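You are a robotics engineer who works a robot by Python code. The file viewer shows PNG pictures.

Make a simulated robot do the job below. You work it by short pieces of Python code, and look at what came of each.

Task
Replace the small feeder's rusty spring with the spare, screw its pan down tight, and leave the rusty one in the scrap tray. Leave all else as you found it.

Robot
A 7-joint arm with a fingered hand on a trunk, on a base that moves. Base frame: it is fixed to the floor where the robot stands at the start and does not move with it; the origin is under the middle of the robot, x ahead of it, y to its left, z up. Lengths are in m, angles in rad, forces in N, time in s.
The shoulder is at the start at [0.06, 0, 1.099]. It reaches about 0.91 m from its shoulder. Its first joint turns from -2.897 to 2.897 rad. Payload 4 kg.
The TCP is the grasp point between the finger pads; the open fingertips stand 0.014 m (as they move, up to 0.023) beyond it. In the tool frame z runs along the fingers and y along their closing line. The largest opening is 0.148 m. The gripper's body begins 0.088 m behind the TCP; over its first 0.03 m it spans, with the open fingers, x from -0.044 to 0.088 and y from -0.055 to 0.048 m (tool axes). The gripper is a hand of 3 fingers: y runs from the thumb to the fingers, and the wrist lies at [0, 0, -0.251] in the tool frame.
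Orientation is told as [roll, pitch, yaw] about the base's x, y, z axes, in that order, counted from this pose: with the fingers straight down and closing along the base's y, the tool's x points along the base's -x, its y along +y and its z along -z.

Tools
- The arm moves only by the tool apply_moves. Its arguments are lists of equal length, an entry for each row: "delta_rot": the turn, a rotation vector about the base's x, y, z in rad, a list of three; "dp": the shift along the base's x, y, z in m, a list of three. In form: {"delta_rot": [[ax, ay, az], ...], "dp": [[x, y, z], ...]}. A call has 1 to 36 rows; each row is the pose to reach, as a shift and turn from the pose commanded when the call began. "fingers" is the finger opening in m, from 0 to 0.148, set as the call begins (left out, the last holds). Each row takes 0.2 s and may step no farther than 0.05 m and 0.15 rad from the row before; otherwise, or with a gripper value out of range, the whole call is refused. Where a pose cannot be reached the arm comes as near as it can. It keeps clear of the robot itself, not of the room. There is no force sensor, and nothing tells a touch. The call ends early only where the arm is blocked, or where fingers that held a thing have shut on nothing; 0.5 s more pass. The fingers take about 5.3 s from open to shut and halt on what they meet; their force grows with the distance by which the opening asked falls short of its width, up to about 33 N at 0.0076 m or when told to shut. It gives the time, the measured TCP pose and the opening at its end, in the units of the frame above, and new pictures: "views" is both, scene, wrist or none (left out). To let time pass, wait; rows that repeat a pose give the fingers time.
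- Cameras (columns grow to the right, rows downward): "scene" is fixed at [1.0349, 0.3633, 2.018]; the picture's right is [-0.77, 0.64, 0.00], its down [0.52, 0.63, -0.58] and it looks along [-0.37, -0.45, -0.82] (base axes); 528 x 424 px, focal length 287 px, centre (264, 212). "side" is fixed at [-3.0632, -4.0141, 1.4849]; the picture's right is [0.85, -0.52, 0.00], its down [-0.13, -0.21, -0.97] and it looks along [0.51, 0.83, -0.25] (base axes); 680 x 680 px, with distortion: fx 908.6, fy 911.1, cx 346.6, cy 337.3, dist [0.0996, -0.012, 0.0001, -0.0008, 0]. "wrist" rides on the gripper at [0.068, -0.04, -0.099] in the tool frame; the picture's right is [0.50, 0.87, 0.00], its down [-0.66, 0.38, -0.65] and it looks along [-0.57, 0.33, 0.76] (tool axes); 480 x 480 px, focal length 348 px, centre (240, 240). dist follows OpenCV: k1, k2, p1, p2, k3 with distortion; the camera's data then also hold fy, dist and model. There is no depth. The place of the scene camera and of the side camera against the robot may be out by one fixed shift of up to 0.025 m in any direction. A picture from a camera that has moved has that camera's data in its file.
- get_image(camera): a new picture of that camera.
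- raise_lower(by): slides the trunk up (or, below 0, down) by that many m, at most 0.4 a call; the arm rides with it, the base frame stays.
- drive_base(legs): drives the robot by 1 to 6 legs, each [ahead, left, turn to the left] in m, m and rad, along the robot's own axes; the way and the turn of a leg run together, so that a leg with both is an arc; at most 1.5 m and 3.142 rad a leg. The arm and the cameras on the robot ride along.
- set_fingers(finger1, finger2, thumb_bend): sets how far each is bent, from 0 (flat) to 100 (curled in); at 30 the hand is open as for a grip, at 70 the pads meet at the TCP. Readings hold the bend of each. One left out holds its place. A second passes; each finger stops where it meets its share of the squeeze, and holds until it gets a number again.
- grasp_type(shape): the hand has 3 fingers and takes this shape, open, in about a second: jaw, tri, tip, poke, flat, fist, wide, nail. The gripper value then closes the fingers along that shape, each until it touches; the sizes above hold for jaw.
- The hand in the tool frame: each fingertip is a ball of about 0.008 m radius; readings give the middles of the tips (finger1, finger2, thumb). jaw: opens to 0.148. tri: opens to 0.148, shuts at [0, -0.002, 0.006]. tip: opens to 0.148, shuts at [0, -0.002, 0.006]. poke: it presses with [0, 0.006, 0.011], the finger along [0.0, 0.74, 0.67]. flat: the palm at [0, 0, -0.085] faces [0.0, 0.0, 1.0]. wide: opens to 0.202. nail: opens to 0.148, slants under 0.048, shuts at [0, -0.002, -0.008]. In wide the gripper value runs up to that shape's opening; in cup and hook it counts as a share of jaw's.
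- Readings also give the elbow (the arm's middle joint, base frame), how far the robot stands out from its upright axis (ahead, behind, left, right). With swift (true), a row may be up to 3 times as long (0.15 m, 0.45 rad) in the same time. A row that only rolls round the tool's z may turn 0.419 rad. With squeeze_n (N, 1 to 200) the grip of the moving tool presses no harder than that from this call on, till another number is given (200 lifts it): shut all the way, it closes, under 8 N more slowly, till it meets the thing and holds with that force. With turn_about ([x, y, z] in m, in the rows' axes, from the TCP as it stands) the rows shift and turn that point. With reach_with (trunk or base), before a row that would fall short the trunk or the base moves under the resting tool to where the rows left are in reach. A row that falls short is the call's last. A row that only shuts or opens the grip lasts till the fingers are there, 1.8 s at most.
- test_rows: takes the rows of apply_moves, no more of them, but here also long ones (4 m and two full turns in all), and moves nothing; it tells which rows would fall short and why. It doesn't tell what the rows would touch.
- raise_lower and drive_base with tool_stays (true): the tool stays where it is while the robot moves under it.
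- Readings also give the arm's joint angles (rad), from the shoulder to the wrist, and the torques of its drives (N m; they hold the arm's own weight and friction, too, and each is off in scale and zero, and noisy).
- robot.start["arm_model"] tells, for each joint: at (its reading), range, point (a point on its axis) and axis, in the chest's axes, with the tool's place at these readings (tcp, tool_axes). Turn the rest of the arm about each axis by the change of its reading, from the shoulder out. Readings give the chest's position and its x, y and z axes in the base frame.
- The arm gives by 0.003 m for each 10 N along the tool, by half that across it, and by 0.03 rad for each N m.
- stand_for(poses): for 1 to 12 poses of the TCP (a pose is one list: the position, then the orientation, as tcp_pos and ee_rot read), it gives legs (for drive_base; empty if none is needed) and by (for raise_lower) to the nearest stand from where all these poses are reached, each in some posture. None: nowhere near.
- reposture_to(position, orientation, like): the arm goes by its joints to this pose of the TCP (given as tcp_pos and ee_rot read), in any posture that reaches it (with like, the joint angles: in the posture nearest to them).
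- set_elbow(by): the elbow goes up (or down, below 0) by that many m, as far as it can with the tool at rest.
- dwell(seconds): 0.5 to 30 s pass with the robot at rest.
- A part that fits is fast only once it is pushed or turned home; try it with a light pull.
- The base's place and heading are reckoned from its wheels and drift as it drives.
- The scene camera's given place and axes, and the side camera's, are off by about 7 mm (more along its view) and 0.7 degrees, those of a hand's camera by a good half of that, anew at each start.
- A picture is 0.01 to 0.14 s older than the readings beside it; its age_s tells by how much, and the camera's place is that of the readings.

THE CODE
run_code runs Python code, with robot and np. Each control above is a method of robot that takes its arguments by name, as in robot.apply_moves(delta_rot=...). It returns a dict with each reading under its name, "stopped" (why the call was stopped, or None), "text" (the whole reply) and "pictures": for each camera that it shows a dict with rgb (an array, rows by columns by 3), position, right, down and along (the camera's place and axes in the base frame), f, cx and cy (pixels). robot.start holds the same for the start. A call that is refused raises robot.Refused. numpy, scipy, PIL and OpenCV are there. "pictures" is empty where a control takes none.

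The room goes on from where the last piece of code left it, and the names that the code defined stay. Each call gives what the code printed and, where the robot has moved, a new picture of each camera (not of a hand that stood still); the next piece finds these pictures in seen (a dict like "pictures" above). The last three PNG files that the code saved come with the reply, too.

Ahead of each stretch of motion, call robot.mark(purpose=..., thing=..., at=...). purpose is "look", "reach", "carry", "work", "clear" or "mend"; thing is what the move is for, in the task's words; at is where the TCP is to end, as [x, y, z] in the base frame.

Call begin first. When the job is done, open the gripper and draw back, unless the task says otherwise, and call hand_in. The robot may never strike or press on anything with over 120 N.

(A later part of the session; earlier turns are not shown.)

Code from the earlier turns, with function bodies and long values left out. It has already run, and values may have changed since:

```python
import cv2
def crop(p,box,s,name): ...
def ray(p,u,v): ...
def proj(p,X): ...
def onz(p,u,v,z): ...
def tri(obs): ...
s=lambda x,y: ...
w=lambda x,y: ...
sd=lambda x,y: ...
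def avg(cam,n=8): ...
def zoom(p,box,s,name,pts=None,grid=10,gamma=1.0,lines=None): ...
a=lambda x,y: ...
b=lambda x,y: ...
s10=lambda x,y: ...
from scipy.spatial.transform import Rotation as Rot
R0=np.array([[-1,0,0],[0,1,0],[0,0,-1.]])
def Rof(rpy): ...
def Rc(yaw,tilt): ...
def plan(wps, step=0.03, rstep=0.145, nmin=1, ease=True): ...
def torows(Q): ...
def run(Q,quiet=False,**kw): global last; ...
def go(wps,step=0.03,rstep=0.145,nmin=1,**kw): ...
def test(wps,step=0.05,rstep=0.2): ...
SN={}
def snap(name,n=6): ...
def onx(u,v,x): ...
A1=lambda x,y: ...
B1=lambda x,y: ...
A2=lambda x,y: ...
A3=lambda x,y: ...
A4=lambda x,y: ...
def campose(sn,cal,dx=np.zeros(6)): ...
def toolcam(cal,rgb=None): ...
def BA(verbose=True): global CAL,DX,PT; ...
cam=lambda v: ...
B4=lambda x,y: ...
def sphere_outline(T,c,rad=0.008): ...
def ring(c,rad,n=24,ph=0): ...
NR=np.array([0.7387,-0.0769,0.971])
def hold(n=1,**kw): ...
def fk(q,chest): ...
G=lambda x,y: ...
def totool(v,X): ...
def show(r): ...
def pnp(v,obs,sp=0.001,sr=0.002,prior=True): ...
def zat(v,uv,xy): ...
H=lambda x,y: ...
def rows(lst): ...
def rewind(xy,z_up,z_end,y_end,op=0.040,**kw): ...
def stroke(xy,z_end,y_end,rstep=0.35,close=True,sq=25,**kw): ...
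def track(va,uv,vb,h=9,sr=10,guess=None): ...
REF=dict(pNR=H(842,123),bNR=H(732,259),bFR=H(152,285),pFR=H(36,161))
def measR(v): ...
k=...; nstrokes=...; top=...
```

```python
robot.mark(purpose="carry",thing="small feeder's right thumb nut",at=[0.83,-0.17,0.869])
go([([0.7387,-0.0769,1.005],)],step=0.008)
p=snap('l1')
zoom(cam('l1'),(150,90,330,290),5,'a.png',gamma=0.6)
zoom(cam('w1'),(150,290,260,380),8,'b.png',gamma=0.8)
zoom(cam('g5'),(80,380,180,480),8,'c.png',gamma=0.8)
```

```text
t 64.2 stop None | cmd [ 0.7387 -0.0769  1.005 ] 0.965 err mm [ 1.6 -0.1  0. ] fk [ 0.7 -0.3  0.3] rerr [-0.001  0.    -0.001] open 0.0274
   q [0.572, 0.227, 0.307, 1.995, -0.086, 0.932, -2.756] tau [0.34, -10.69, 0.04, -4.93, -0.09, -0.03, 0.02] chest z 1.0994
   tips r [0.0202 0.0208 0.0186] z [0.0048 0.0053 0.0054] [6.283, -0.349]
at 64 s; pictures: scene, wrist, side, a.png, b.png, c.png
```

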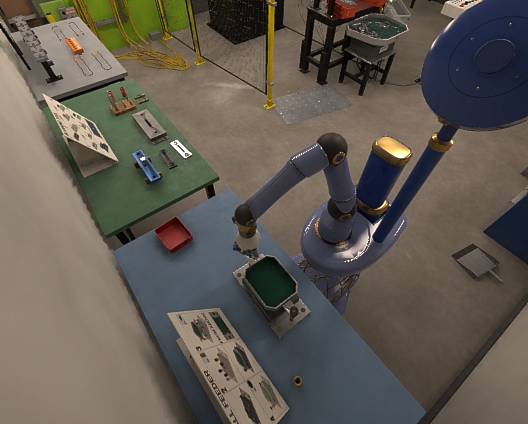

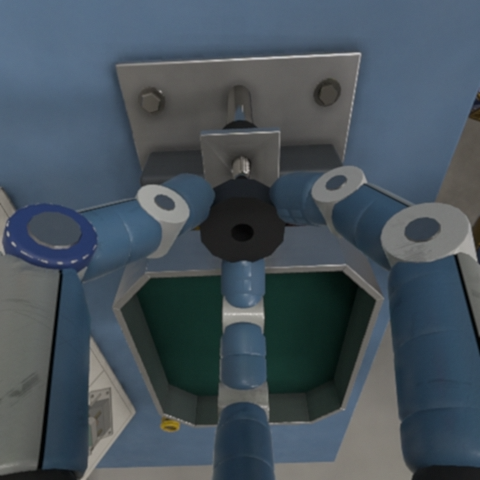

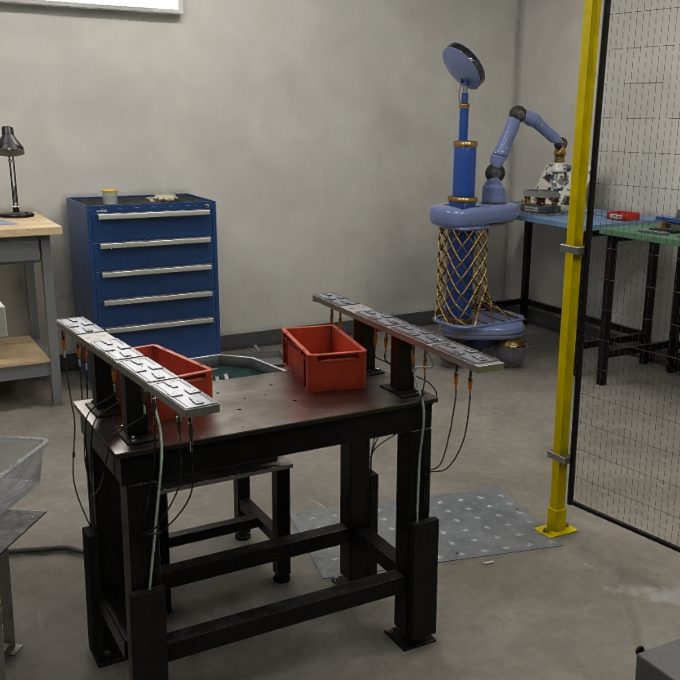

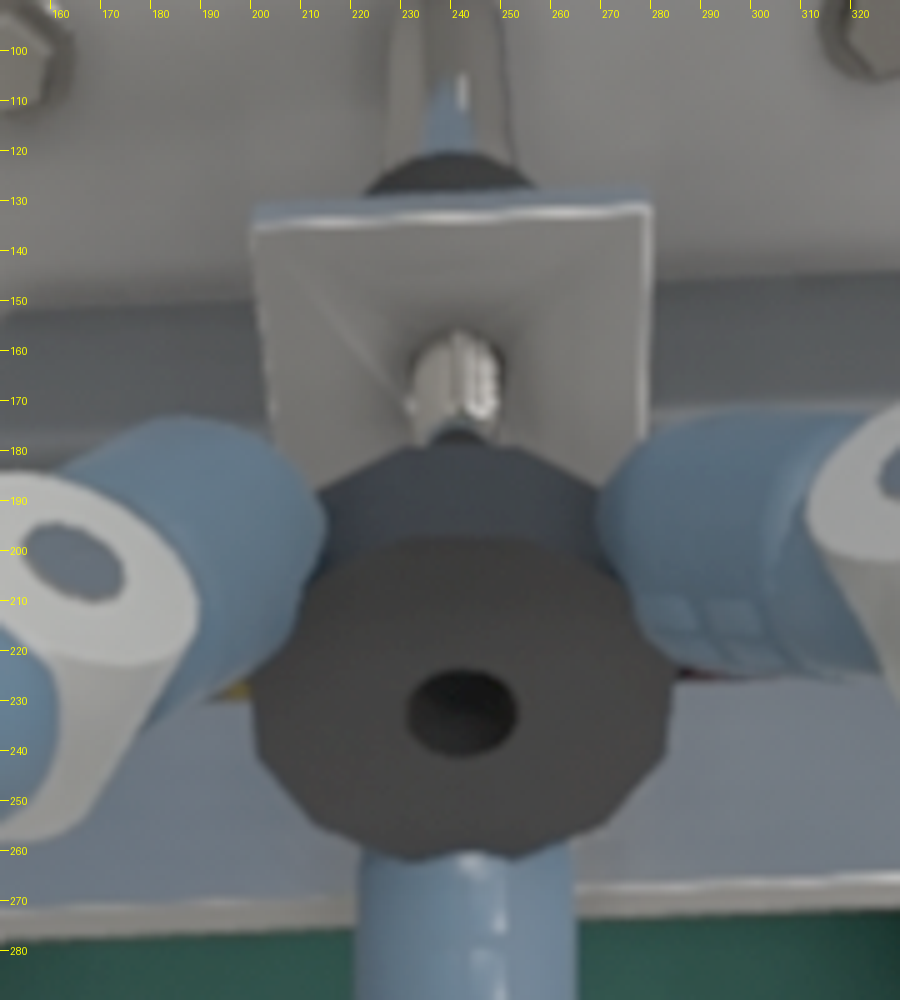

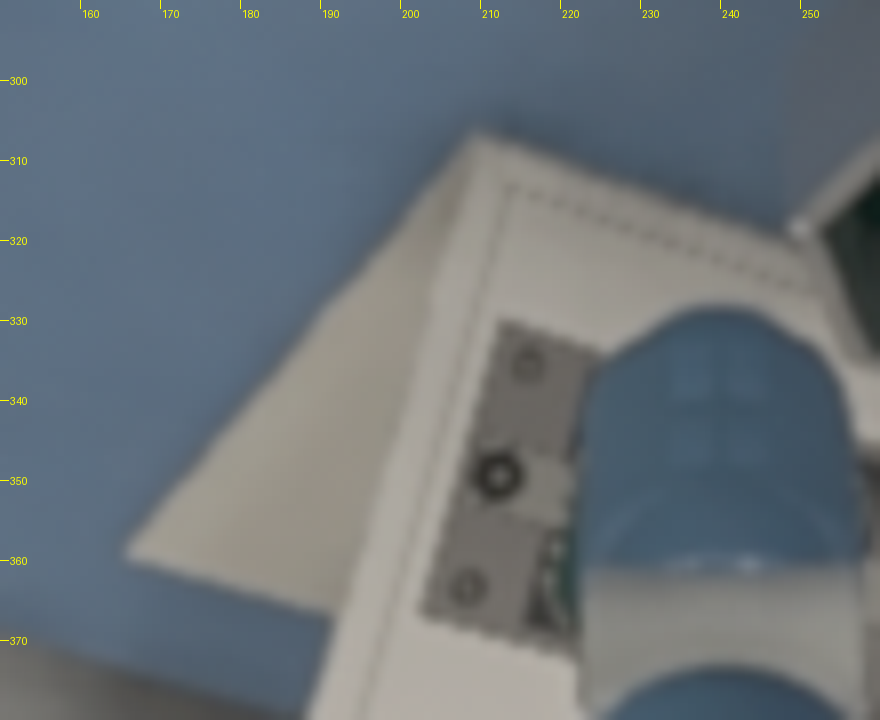

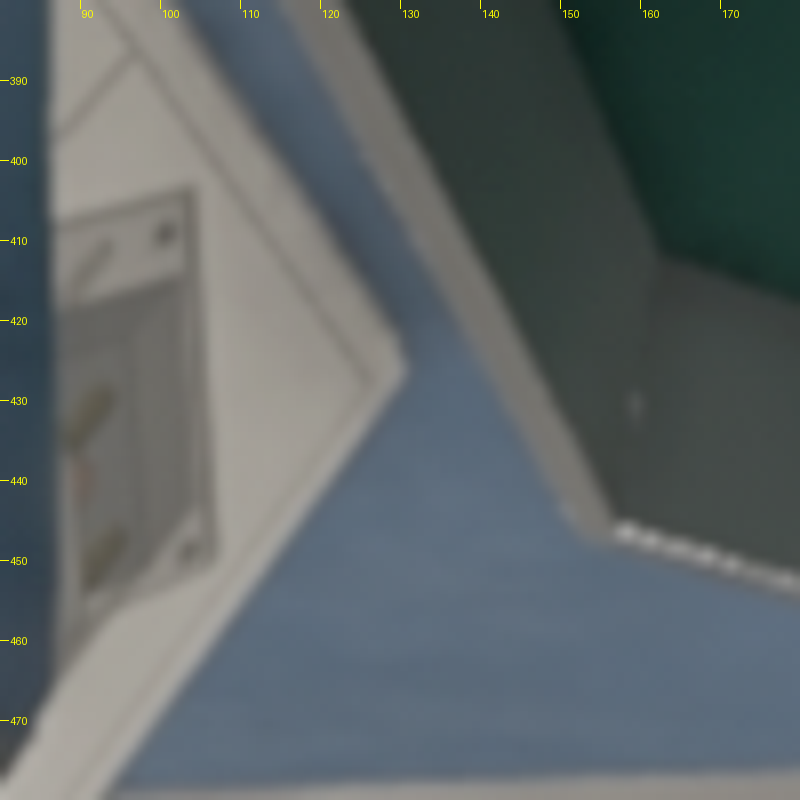

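```python
def edgepts(v,p0,p1,n=20,w=6,chan=lambda a:a[...,2]-a[...,0]):
    from scipy.ndimage import map_coordinates
    I=chan(SN[v]['rgb'].astype(float));p0=np.array(p0,float);p1=np.array(p1,float);d=(p1-p0)/np.linalg.norm(p1-p0);nr=np.array([-d[1],d[0]]);out=[]
    for t in np.linspace(0,1,n):
        c=p0+t*(p1-p0);ss=np.arange(-w,w+.01,.25);Pp=c+ss[:,None]*nr
        pr=map_coordinates(I,[Pp[:,1]-.5,Pp[:,0]-.5],order=3);g=np.abs(np.gradient(pr));g=np.clip(g-0.5*g.max(),0,None);out.append(c+nr*(g@ss/g.sum()))
    return np.array(out)
E={'w2':edgepts('w2',(100,8),(30,188)),'w3':edgepts('w3',(200,231),(400,330)),'w4':edgepts('w4',(425,170),(470,124)),'l1':edgepts('l1',(476,95),(440,190))}
for z in [0.84,0.845,0.85,0.855,0.86]:
    out=[]
    for v,e in E.items():
        X=np.array([onz(cam(v),*uv,z) for uv in e]);k_=np.polyfit(X[:,1],X[:,0],1);out.append((v,np.mean(X[:,0]-0.046*X[:,1]).round(4),k_[0].round(3),X[:,1].mean().round(2)))
    print(z,[(a_,float(b_),float(c_),float(d_)) for a_,b_,c_,d_ in out])
```

```text
0.84 [('w2', 0.571, 0.041, -0.24), ('w3', 0.5682, 0.042, -0.3), ('w4', 0.5668, 0.047, -0.11), ('l1', 0.565, 0.068, -0.02)]
0.845 [('w2', 0.572, 0.041, -0.24), ('w3', 0.5719, 0.042, -0.3), ('w4', 0.5708, 0.047, -0.11), ('l1', 0.5684, 0.068, -0.02)]
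0.85 [('w2', 0.5729, 0.041, -0.23), ('w3', 0.5756, 0.042, -0.29), ('w4', 0.5748, 0.047, -0.11), ('l1', 0.5717, 0.068, -0.02)]
0.855 [('w2', 0.5738, 0.041, -0.23), ('w3', 0.5793, 0.042, -0.29), ('w4', 0.5788, 0.047, -0.11), ('l1', 0.575, 0.068, -0.03)]
0.86 [('w2', 0.5748, 0.041, -0.23), ('w3', 0.5829, 0.042, -0.28), ('w4', 0.5828, 0.047, -0.11), ('l1', 0.5783, 0.068, -0.03)]
at 64 s; pictures: none, as the robot has not moved
```

```python
PR=np.array([0.83,-0.18,0.867])
go([([0.80,-0.16,0.99],0.3),([0.83,-0.18,0.93],-0.3),([0.83,-0.18,0.885],-0.606)],step=0.025)
go([(PR,)],step=0.005)
p=snap('p1')
zoom(cam('p1'),(150,120,330,290),5,'a.png',gamma=0.6)
```

```text
t 67.1 stop None | cmd [ 0.83  -0.18   0.885] -0.606 err mm [ 0.1 -1.8 -1.4] fk [-0.3 -2.  -0.8] rerr [-0.001 -0.002 -0.005] open 0.0269
   q [0.403, 0.721, -0.058, 1.6, 0.052, 0.82, -1.442] tau [0.64, -16.54, -0.44, -5.07, -0.18, -0.01, 0.02] chest z 1.0994
   tips r [0.021  0.0208 0.0186] z [0.0053 0.0053 0.0054] [5.061, -2.269]
t 68.2 stop None | cmd [ 0.83  -0.18   0.867] -0.606 err mm [ 0.2 -0.6  0.2] fk [ 0.1 -1.7  1.4] rerr [ 0.001 -0.    -0.001] open 0.027
   q [0.386, 0.752, -0.082, 1.599, 0.08, 0.794, -1.466] tau [0.3, -16.0, -0.82, -3.59, -0.03, -0.1, 0.01] chest z 1.0987
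   tips r [0.0215 0.0208 0.0186] z [0.0056 0.0053 0.0054] [5.061, -2.269]
at 68 s; pictures: scene, wrist, side, a.png
```

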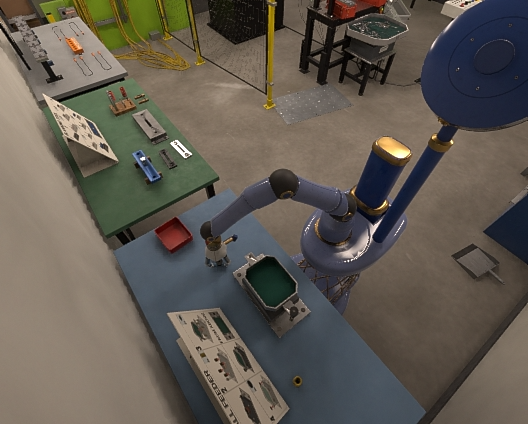

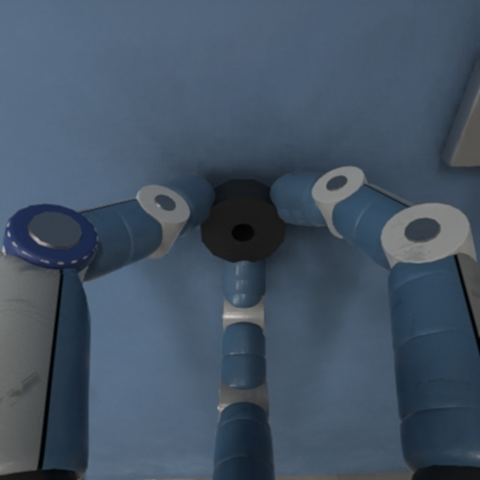

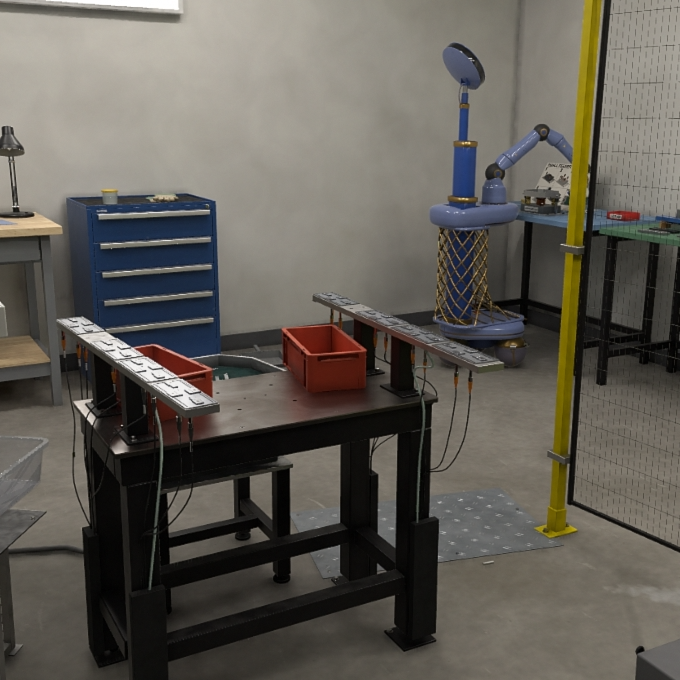

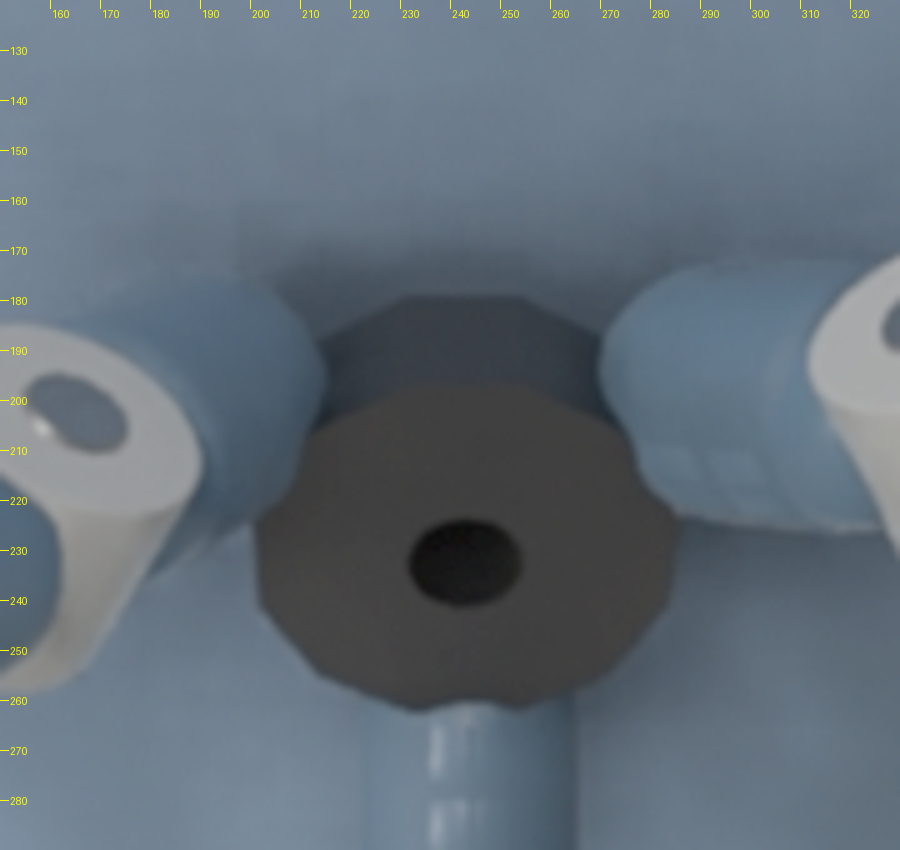

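```python
robot.mark(purpose="clear",thing="small feeder's right thumb nut",at=[0.83,-0.18,0.9])
hold(1,fingers=0.040)
p=snap('p2')
zoom(cam('p2'),(150,120,330,290),5,'a.png',gamma=0.6)
robot.mark(purpose="reach",thing="small feeder's left thumb nut",at=[0.751,0.195,0.977])
go([([0.83,-0.18,0.895],-0.606),([0.82,-0.17,0.99],-1.1),([0.79,-0.08,1.04],-1.6),([0.755,0.17,1.035],-3.1)],step=0.03)
p=snap('w5')
zoom(cam('w5'),(100,20,400,260),4,'b.png',gamma=0.7,pts=[PT[k] for k in PT])
```

```text
t 69.3 stop None | cmd [ 0.83  -0.18   0.867] -0.606 err mm [ 0.9 -1.4  0. ] fk [ 1.  -1.1 -1. ] rerr [ 0.001 -0.    -0.001] open 0.0403
   q [0.386, 0.754, -0.082, 1.6, 0.08, 0.791, -1.466] tau [0.34, -17.54, -0.9, -4.68, -0.06, -0.07, 0.0] chest z 1.0976
   tips r [0.0278 0.0284 0.0266] z [0.0063 0.005  0.0062] [5.061, -2.269]
t 73.9 stop None | cmd [0.755 0.17  1.035] -3.1 err mm [ 0.2 -0.9  0.8] fk [ 0.8  0.5 -0.2] rerr [-0.004  0.001 -0.004] open 0.04
   q [-0.553, 0.236, -0.257, 1.871, 0.065, 1.045, 1.803] tau [0.81, -11.46, -0.98, -5.27, 0.05, -0.22, -0.02] chest z 1.0976
   tips r [0.0278 0.0276 0.0279] z [0.0063 0.0054 0.0061] [1.222, -4.887]
at 74 s; pictures: scene, wrist, side, a.png, b.png
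```

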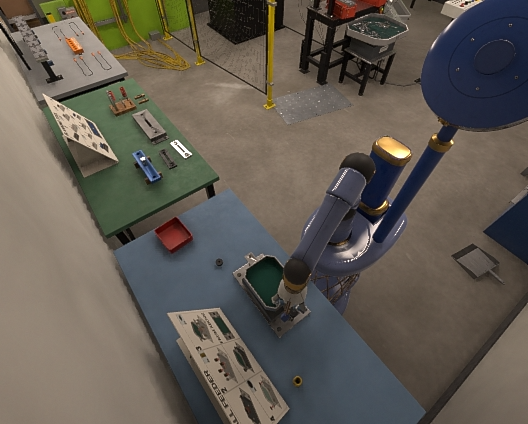

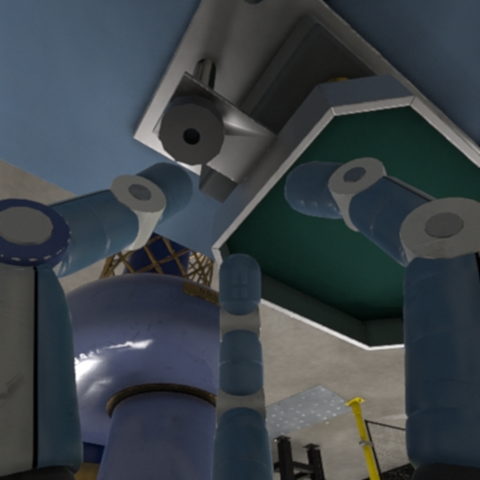

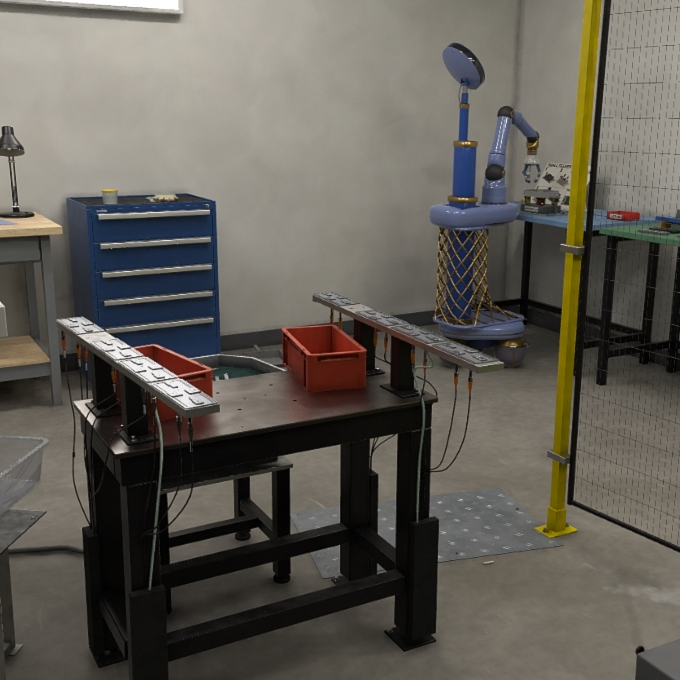

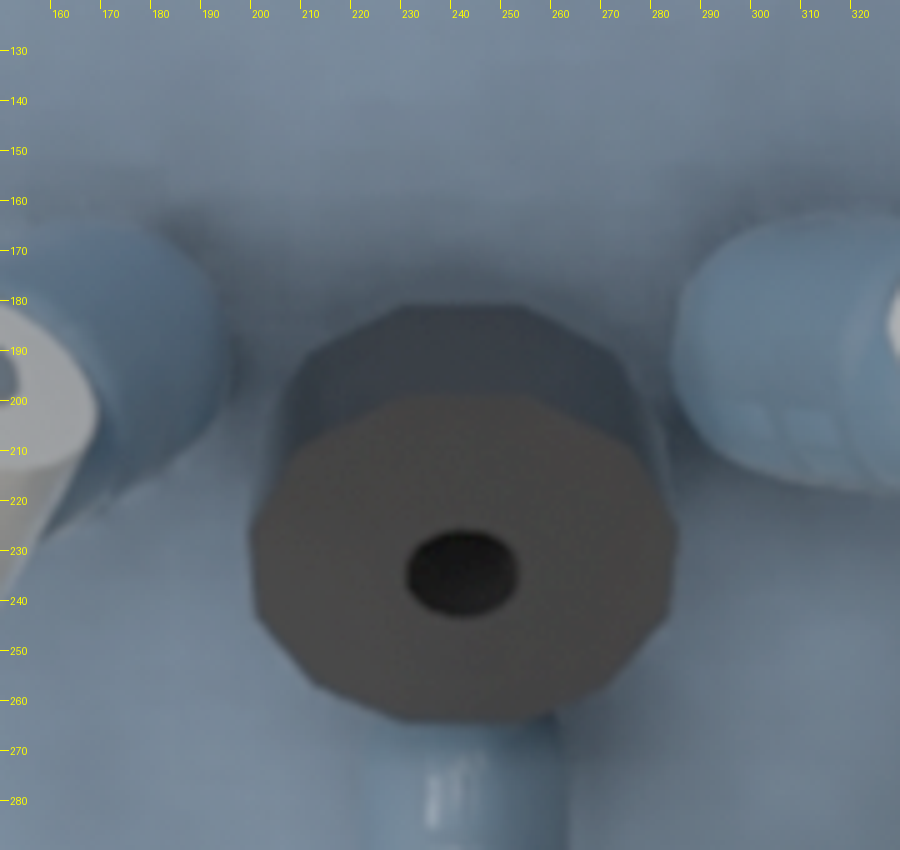

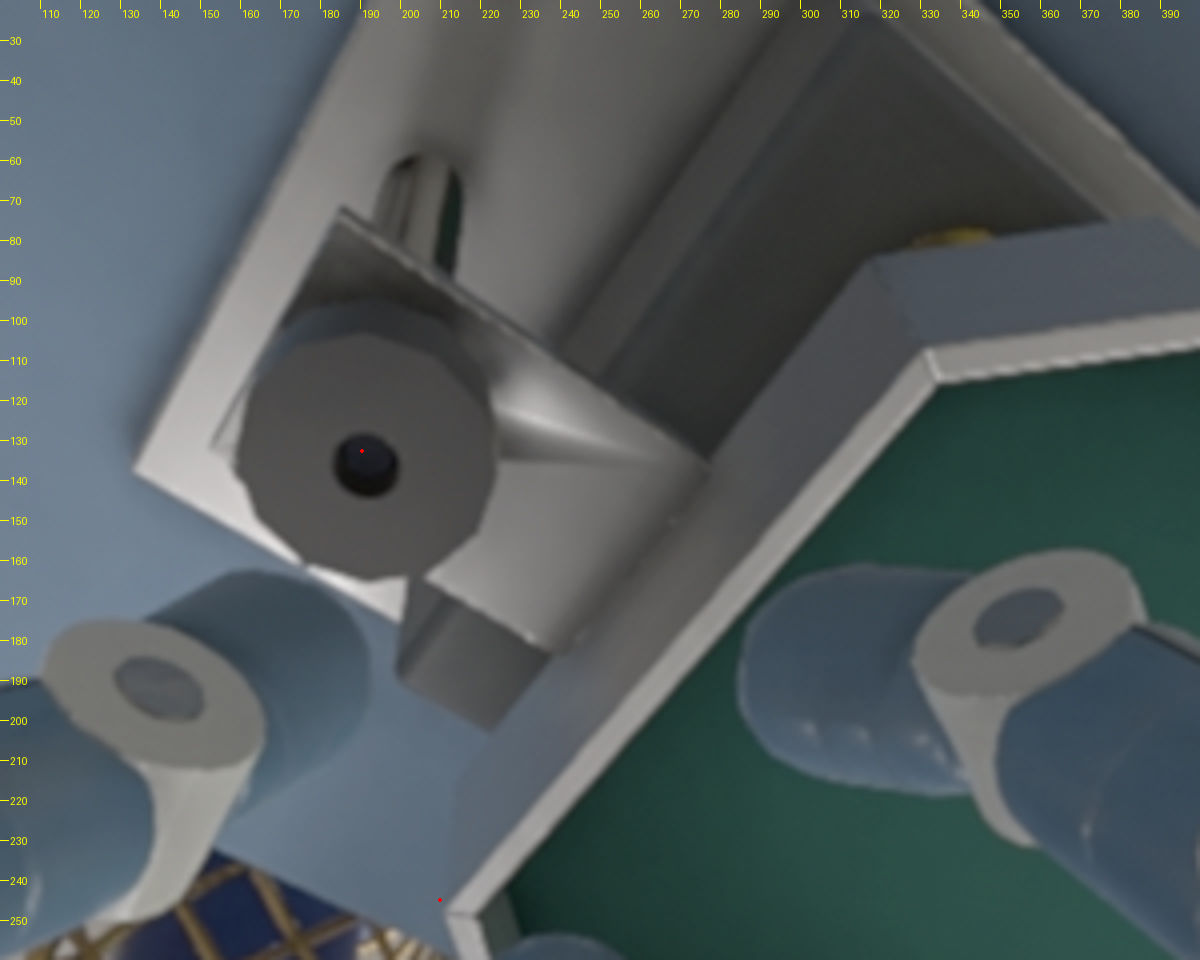

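```python
def prior(v):
    r=SN[v]['r'];c=SN[v]['C'];t,Rt,J,pts,ax=fk(r['joint angles'],np.array(r['chest position']))
    return np.r_[(t+r['tcp_pos'])/2-c['p'],(Rot.from_matrix(Rt@R0)*Rc(c['yaw'],c['tilt']).inv()).as_rotvec()]
DX['w5']=prior('w5')
A5=lambda x,y:('w5',100+x/4,20+y/4)
XL=onz(cam('w5'),*A5(366,465)[1:],0.9715);print(XL,np.linalg.norm(XL[:2]-NR[:2]))
print(tri([(cam('w5'),*A5(366,465)[1:]),(cam('w1'),*B1(564,897)[1:]),(cam('w4'),*B4(173,656)[1:])]))
for o in [A5(370,581),A5(434,571),A5(480,530),A5(500,470),A5(485,400),A5(432,347),A5(363,333),A5(291,347),A5(247,395),A5(234,462),A5(256,524)]:
    d=onz(cam(o[0]),o[1],o[2],0.9715)-XL;print(np.hypot(*d[:2]).round(4),(np.degrees(np.arctan2(d[1],d[0]))%30).round(1))
DX['p2']=prior('p2')
print(zat('p2',(150+462/5,120+573/5),PR+prior('p2')[:3]))
test([([0.751,0.195,1.0],-4.0),([0.751,0.195,0.98],-4.8)])
```

```text
[0.75026209 0.19345917 0.9715    ] 0.270606288758674
(array([0.7506, 0.1937, 0.9719]), [array([-0.2, -0.6]), array([-0.3,  0.1]), array([0.5, 0.3])])
0.0157 28.8
0.0162 29.5
0.0161 29.5
0.0163 29.5
0.0168 0.4
0.0168 0.1
0.0159 28.2
0.0161 29.3
0.0158 28.7
0.016 0.4
0.0164 0.0
[ 0.831  -0.1804  0.8686]
every row is in reach
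fingertips at the last pose, as now bent (base frame): [[0.735, 0.172, 0.974], [0.739, 0.22, 0.974], [0.779, 0.192, 0.974]]
at 74 s; pictures: scene, wrist, side
```

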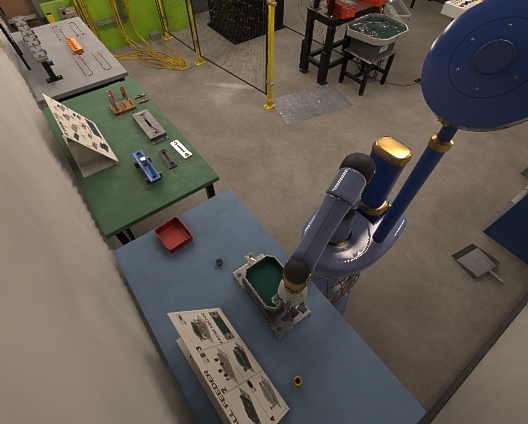

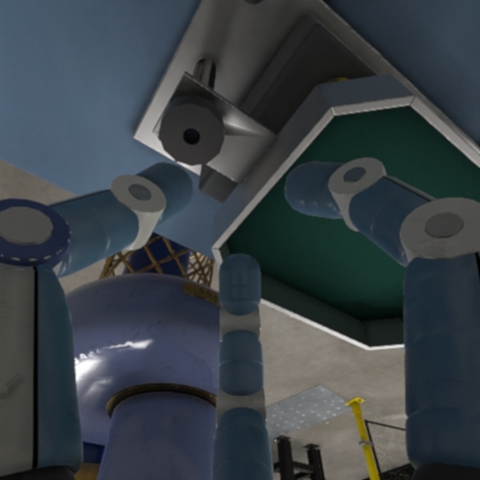

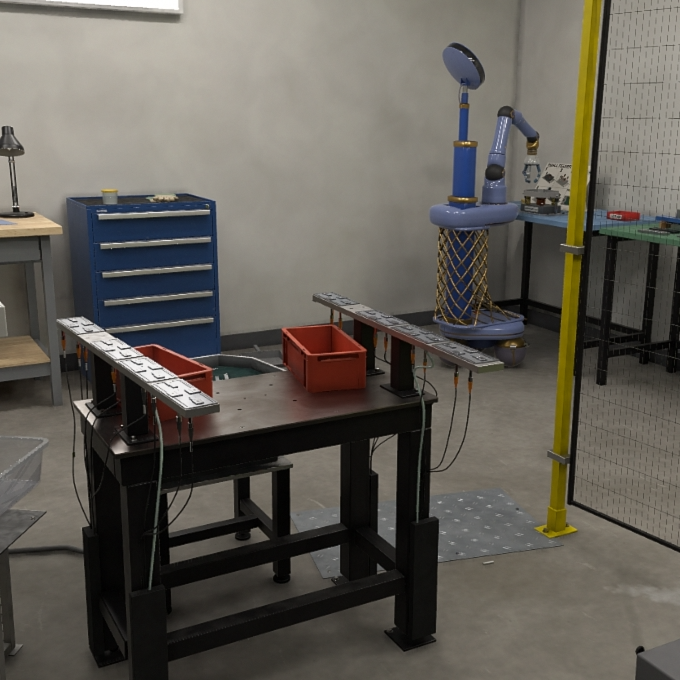

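```python
NL=np.array([0.7505,0.1936,0.9715])
r=go([([0.7505,0.1936,1.0],-3.412),([0.7505,0.1936,0.9765],-3.412)],step=0.012)
p=snap('h0')
if abs(r['tcp_pos'][2]-0.9765)<0.003:
    robot.mark(purpose="work",thing="small feeder's left thumb nut",at=[0.7505,0.1936,0.979])
    stroke(NL,0.979,np.radians(100),rstep=0.3)
    p=snap('h1')
    DX['h1']=prior('h1');zoom(cam('h1'),(60,0,420,330),3,'b.png',gamma=0.7,grid=20)
DX['h0']=prior('h0');zoom(cam('h0'),(60,0,420,330),3,'a.png',gamma=0.7,grid=20,pts=[NL])
```

```text
t 75.4 stop None | cmd [0.7505 0.1936 0.9765] -3.412 err mm [ 1.2 -0.7 -0.2] fk [ 1.5  0.8 -0.4] rerr [ 0.    -0.001  0.001] open 0.04
   q [-0.613, 0.333, -0.269, 1.941, 0.113, 0.881, 2.126] tau [0.58, -12.62, -1.24, -4.6, -0.06, -0.21, 0.01] chest z 1.0976
   tips r [0.0278 0.0276 0.0279] z [0.0063 0.0054 0.0061] [1.745, -6.109]
t 76.7 stop None | cmd [0.7505 0.1936 0.9765] -3.412 err mm [ 1.1 -0.8 -0.3] fk [ 1.   0.5 -0.9] rerr [ 0.    -0.     0.001] open 0.0265
   q [-0.613, 0.333, -0.269, 1.943, 0.113, 0.88, 2.126] tau [0.4, -12.17, -1.57, -5.5, -0.08, -0.07, 0.0] chest z 1.0976
   tips r [0.0196 0.0201 0.0206] z [0.0055 0.0057 0.0049] [1.745, -6.109]
t 80.8 stop None | cmd [0.7505 0.1936 0.979 ] 1.745 err mm [-0.4 -1.1 -2.4] fk [ 0.4  0.5 -2. ] rerr [-0.003  0.002  0.003] open 0.0266
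   q [0.154, 0.386, 0.651, 1.941, -0.295, 0.913, -2.674] tau [0.13, -13.21, 1.28, -6.7, -0.27, -0.11, -0.07] chest z 1.0977
   tips r [0.0196 0.0201 0.0195] z [0.0052 0.0057 0.0053] [6.283, -1.047]
at 81 s; pictures: scene, wrist, side, b.png, a.png
```

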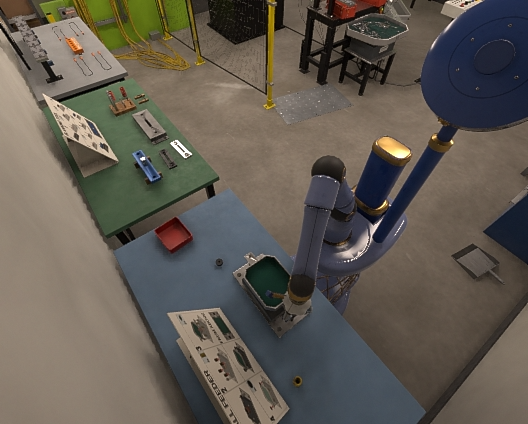

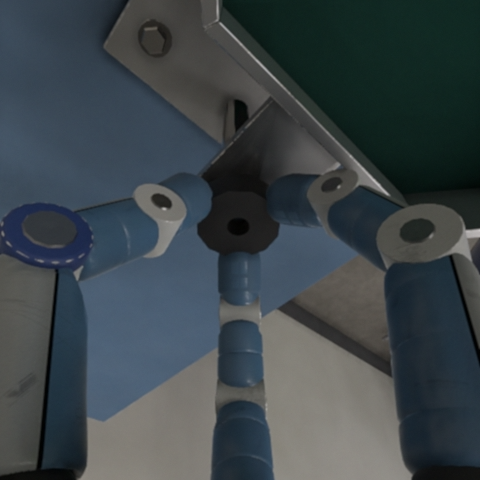

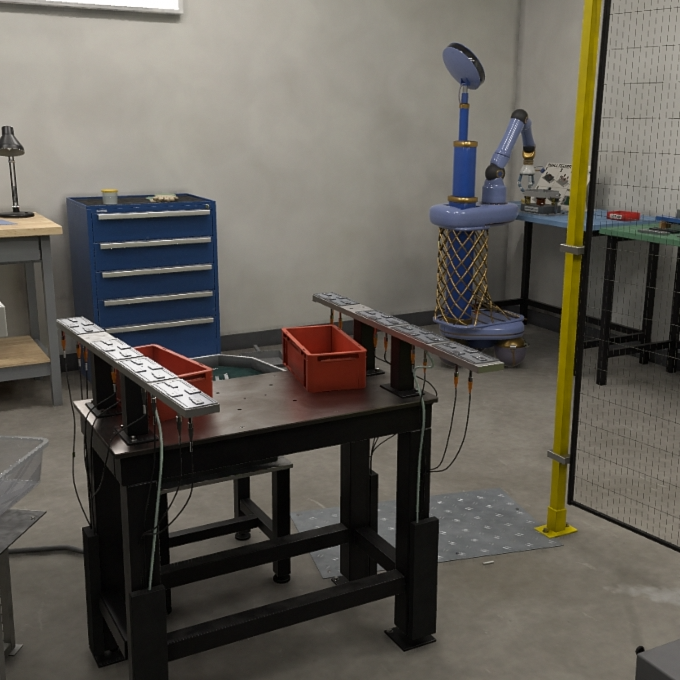

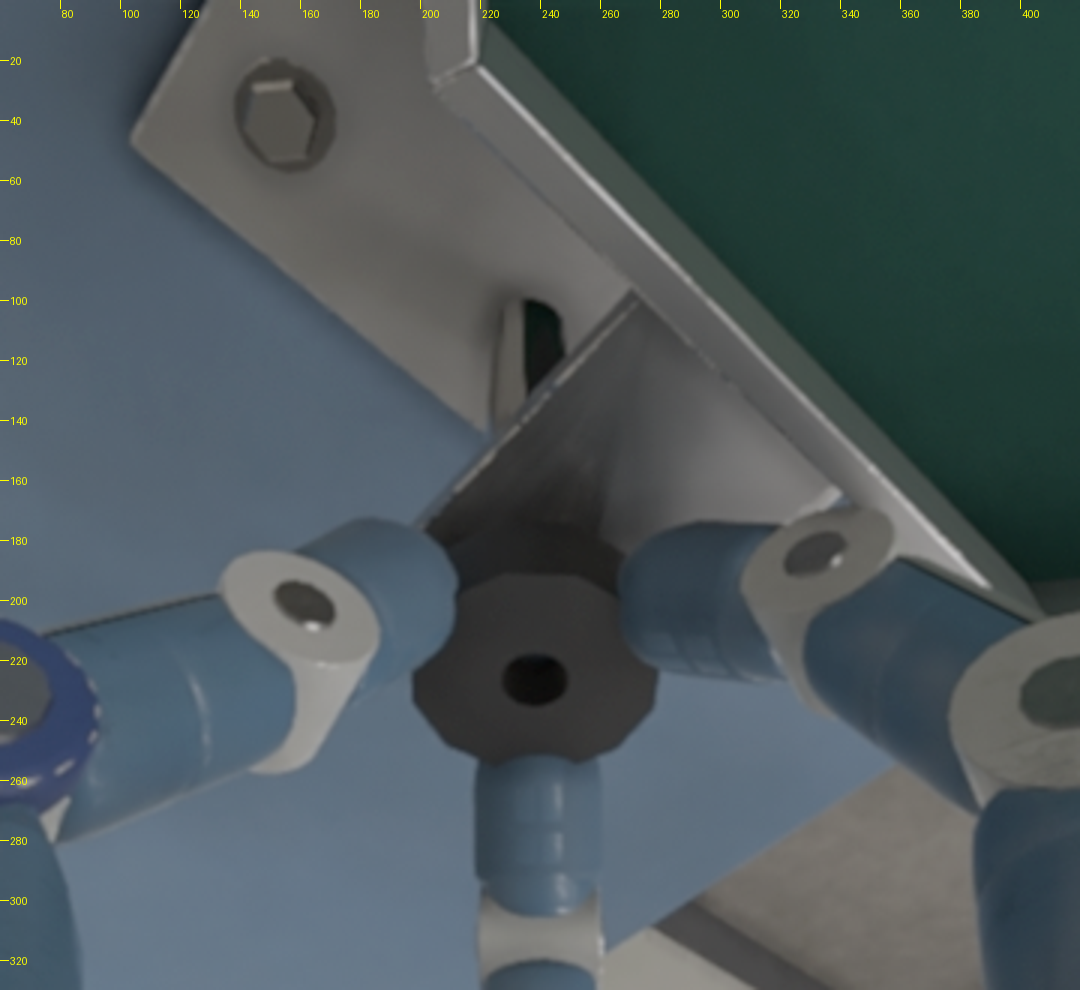

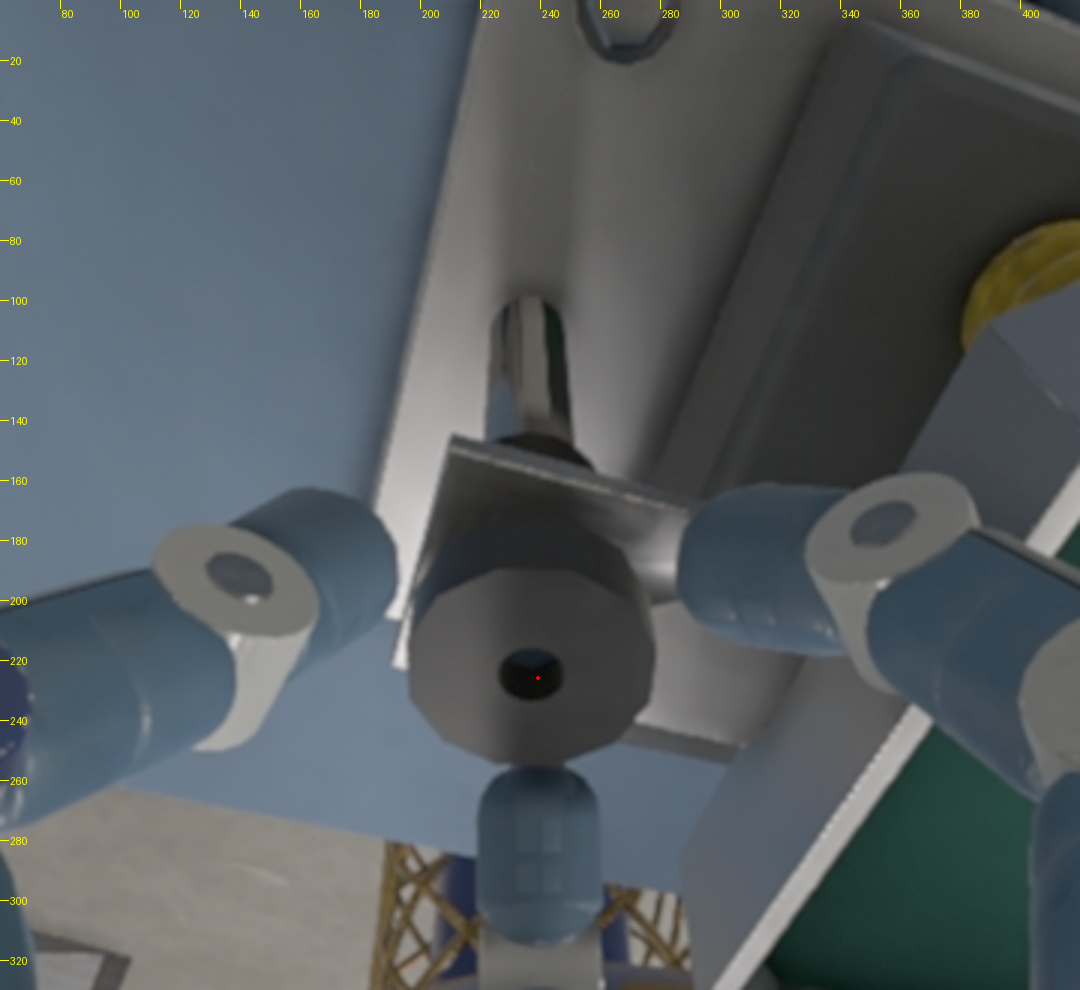

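```python
def measL(v):
    DX[v]=prior(v);uv=track('h1',(60+535/3,680/3),v,14,16);X=zat(v,uv,NL);print('hole px',np.round(uv,1),'nut top',X);return X
top=measL('h1')[2];k=1
for i,(ys,zg,ze) in enumerate([(-200,0.9775,0.980),(-215,0.978,0.981),(-215,0.978,0.982),(-215,0.978,0.9825)]):
    robot.mark(purpose="work",thing="small feeder's left thumb nut",at=[0.7505,0.1936,ze])
    r=rewind(NL,0.986,zg,np.radians(ys),op=0.039)
    if r['stopped'] or abs(r['tcp_pos'][2]-zg)>0.0045:break
    r=stroke(NL,ze,np.radians(115),rstep=0.4);k+=1
    snap(f'h{k}');X=measL(f'h{k}');d=X[2]-top;top=X[2];print('=== stroke',k,'rise',d)
    if r['stopped'] or d>0.0028 or d<0.0:break
```

```text
hole px [238.3 226.7] nut top [0.7508 0.1939 0.9739]
t 85.9 stop None | cmd [0.7505 0.1936 0.9775] -3.491 err mm [0.8 0.7 0.2] fk [1.1 1.1 0.8] rerr [-0.001 -0.006  0.001] open 0.0393
   q [-0.618, 0.326, -0.271, 1.944, 0.108, 0.88, 2.211] tau [0.23, -11.97, -1.13, -4.8, -0.1, -0.18, -0.01] chest z 1.0977
   tips r [0.0279 0.0277 0.0269] z [0.0058 0.0048 0.0059] [1.571, -6.283]
t 87.7 stop None | cmd [0.7505 0.1936 0.9775] -3.491 err mm [ 0.7  0.9 -0.2] fk [1.2 0.2 0.2] rerr [-0.001 -0.006 -0.   ] open 0.0252
   q [-0.616, 0.326, -0.271, 1.946, 0.108, 0.878, 2.21] tau [0.76, -13.01, -1.83, -4.5, -0.35, 0.26, -0.03] chest z 1.0977
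   tips r [0.019  0.0206 0.0207] z [0.0067 0.0058 0.0068] [0.873, -6.283]
t 91.0 stop None | cmd [0.7505 0.1936 0.98  ] 2.007 err mm [-0.2  0.   0.1] fk [ 1.   0.9 -1.3] rerr [-0.008  0.001  0.001] open 0.0252
   q [0.237, 0.414, 0.763, 1.936, -0.361, 0.935, -2.875] tau [0.94, -12.92, 1.77, -5.55, -0.04, 0.08, -0.09] chest z 1.0977
   tips r [0.019  0.0214 0.0205] z [0.0067 0.0043 0.0054] [6.283, -0.698]
hole px [239.2 225.8] nut top [0.751  0.1943 0.9761]
=== stroke 2 rise 0.0021999999999999797
t 96.5 stop None | cmd [0.7505 0.1936 0.978 ] -3.752 err mm [-0.6 -0.8  1.7] fk [ 0.1 -0.4  1.7] rerr [-0.006 -0.002 -0.001] open 0.0414
   q [-0.62, 0.325, -0.274, 1.941, 0.103, 0.89, 2.477] tau [0.09, -9.39, -1.55, -2.68, 0.01, -0.06, 0.07] chest z 1.0978
   tips r [0.0261 0.0277 0.028 ] z [0.0058 0.0048 0.0063] [1.396, -6.283]
t 98.1 stop None | cmd [0.7505 0.1936 0.978 ] -3.752 err mm [ 0.  -2.2  0.6] fk [-0.  -0.  -0.5] rerr [0.001 0.001 0.001] open 0.0276
   q [-0.614, 0.328, -0.271, 1.944, 0.113, 0.885, 2.466] tau [0.54, -13.25, -1.58, -5.34, -0.19, -0.08, -0.03] chest z 1.0977
   tips r [0.02   0.0195 0.022 ] z [0.0054 0.005  0.0047] [1.396, -6.283]
t 101.5 stop None | cmd [0.7505 0.1936 0.981 ] 2.007 err mm [-0.5 -1.  -1.9] fk [-0.1 -0.5 -1.7] rerr [-0.005  0.002  0.002] open 0.0277
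   q [0.271, 0.422, 0.803, 1.937, -0.377, 0.942, -2.864] tau [1.01, -13.33, 0.92, -6.94, -0.7, 0.24, -0.14] chest z 1.0972
   tips r [0.0195 0.0195 0.0208] z [0.0049 0.005  0.005 ] [6.283, -0.698]
hole px [237.1 226.2] nut top [0.7507 0.1938 0.9761]
=== stroke 3 rise 0.0
t 106.9 stop None | cmd [0.7505 0.1936 0.978 ] -3.752 err mm [-0.3 -0.9  1.9] fk [-1.1 -1.4  1.8] rerr [-0.004 -0.001  0.   ] open 0.0397
   q [-0.6, 0.323, -0.251, 1.941, 0.096, 0.89, 2.482] tau [0.04, -9.45, -1.29, -2.94, 0.01, -0.17, 0.05] chest z 1.0978
   tips r [0.0271 0.0278 0.027 ] z [0.0065 0.0069 0.0063] [1.396, -6.283]
t 108.2 stop None | cmd [0.7505 0.1936 0.978 ] -3.752 err mm [ 0.  -0.5  1.1] fk [-0.7 -2.7 -0. ] rerr [-0.     0.002  0.001] open 0.0291
   q [-0.593, 0.325, -0.25, 1.944, 0.103, 0.887, 2.471] tau [0.64, -11.91, -1.55, -4.97, -0.11, -0.01, -0.02] chest z 1.0976
   tips r [0.0194 0.0191 0.0219] z [0.0046 0.0056 0.0049] [1.396, -6.283]
t 111.8 stop None | cmd [0.7505 0.1936 0.982 ] 2.007 err mm [ 0.6 -0.7 -3.1] fk [ 0.5 -0.5 -2.2] rerr [-0.003  0.005  0.007] open 0.0291
   q [0.29, 0.429, 0.826, 1.936, -0.387, 0.948, -2.861] tau [1.59, -13.79, 1.54, -7.88, -0.85, -0.06, -0.07] chest z 1.0973
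   tips r [0.0194 0.0191 0.0215] z [0.0042 0.0056 0.0054] [6.283, -0.698]
hole px [236.2 226.9] nut top [0.7512 0.1946 0.9758]
=== stroke 4 rise -0.00029999999999996696
at 112 s; pictures: scene, wrist, side
```

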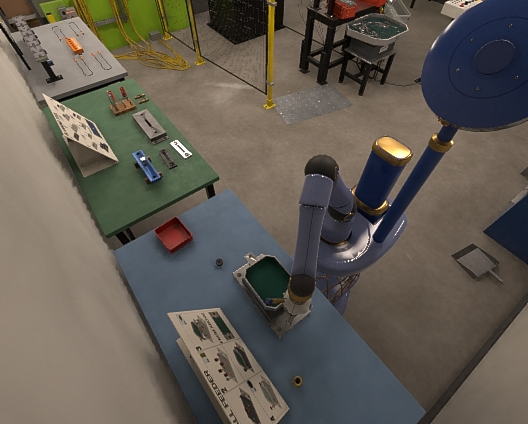

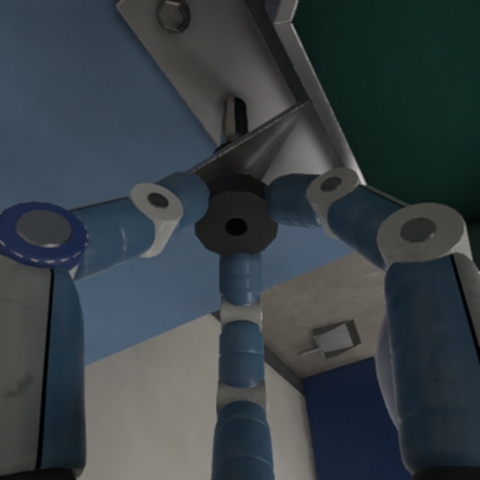

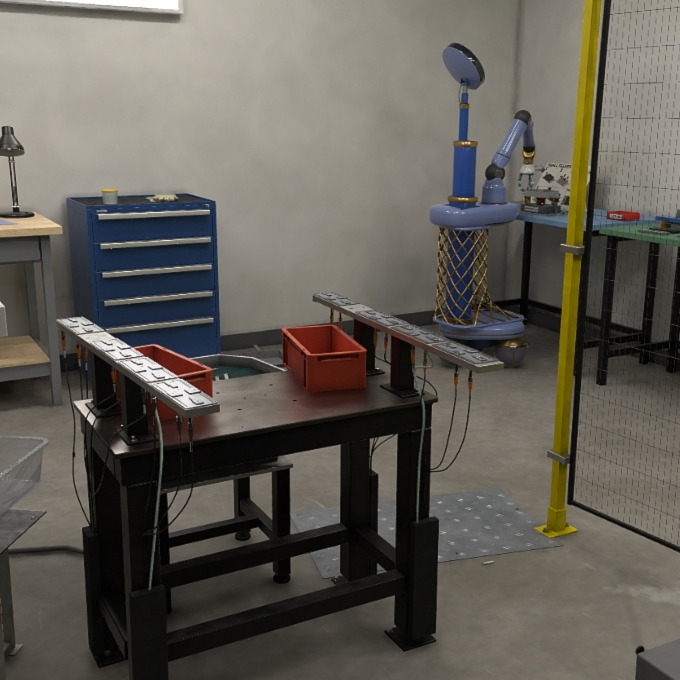

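```python
RL=dict(lb=((171,17),0.860),lp=((236,98),0.854),le=((307,103),0.955),lr=((290,24),0.981))
for k_,(uv,z) in RL.items(): PT[k_]=onz(cam('h4'),*uv,z)
def measL(v):
    pnp(v,{k_:track('h4',uv,v,8,8) for k_,(uv,z) in RL.items()},sr=0.003);uv=track('h4',(236.2,226.9),v,14,16);X=zat(v,uv,NL);print('hole px',np.round(uv,1),'nut top',X);return X
for v in ['h2','h3','h4']: measL(v)
```

```text
h2 prior [ 0.4  0.4 -0.6 -7.8  0.9  0.9] fit [ 2.2  0.1 -0.9 -9.7  1.9  1.3] [-0.1 -0.2  0.4  0.2 -0.2  0.   0.  -0. ]
hole px [239.2 225.8] nut top [0.7513 0.1949 0.9737]
h3 prior [-0.3 -0.7 -1.8 -4.8  2.3  2.2] fit [ 0.4 -0.9 -2.1 -2.9  2.3  1.2] [ 0.2 -0.1 -0.5  0.2  0.2 -0.1 -0.   0. ]
hole px [237.1 226.2] nut top [0.7508 0.194  0.975 ]
h4 prior [ 0.6 -0.6 -2.7 -3.4  4.7  6.8] fit [ 0.6 -0.6 -2.6 -3.6  4.4  6.6] [-0.  -0.1  0.   0.1 -0.  -0.   0.   0. ]
hole px [236.2 226.9] nut top [0.7512 0.1946 0.9759]
at 112 s; pictures: none, as the robot has not moved
```

```python
robot.mark(purpose="work",thing="small feeder's left thumb nut",at=[0.7505,0.1936,0.9825])
r=rewind(NL,0.986,0.978,np.radians(-215),op=0.039)
r=stroke(NL,0.9825,np.radians(115),rstep=0.4)
snap('h5');measL('h5')
```

```text
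t 117.0 stop None | cmd [0.7505 0.1936 0.978 ] -3.752 err mm [ 1.1 -0.7  1.3] fk [ 0.4 -0.3  1.2] rerr [-0.005 -0.003 -0.004] open 0.0391
   q [-0.592, 0.323, -0.239, 1.941, 0.089, 0.887, 2.494] tau [-0.01, -10.73, -1.63, -3.68, -0.04, -0.13, 0.02] chest z 1.0975
   tips r [0.0271 0.0278 0.0271] z [0.0049 0.006  0.006 ] [1.396, -6.283]
t 118.4 stop None | cmd [0.7505 0.1936 0.978 ] -3.752 err mm [-1.   0.2 -0.1] fk [ 0.7 -0.  -0.3] rerr [-0.    -0.002 -0.001] open 0.0272
   q [-0.588, 0.325, -0.237, 1.943, 0.096, 0.883, 2.485] tau [0.21, -12.68, -1.12, -5.57, 0.02, -0.05, -0.01] chest z 1.0974
   tips r [0.0194 0.0207 0.021 ] z [0.0051 0.0066 0.0054] [1.396, -6.283]
t 121.9 stop None | cmd [0.7505 0.1936 0.9825] 2.007 err mm [-0.1 -0.7  0.6] fk [-0.5 -0.6 -0. ] rerr [-0.003  0.002  0.006] open 0.0268
   q [0.323, 0.442, 0.873, 1.936, -0.415, 0.956, -2.834] tau [0.24, -10.9, 1.77, -5.18, -0.09, -0.11, 0.03] chest z 1.0989
   tips r [0.0194 0.0207 0.021 ] z [0.0051 0.0066 0.0054] [6.283, -0.698]
h5 prior [-0.3 -0.6  0.3 -2.9  1.7  5.7] fit [ 1.3 -1.  -0.4 -1.5  1.3  7.1] [-0.1  0.1 -0.  -0.1  0.  -0.2 -0.   0. ]
hole px [237.2 230.9] nut top [0.751  0.1944 0.9799]
at 122 s; pictures: scene, wrist, side
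```

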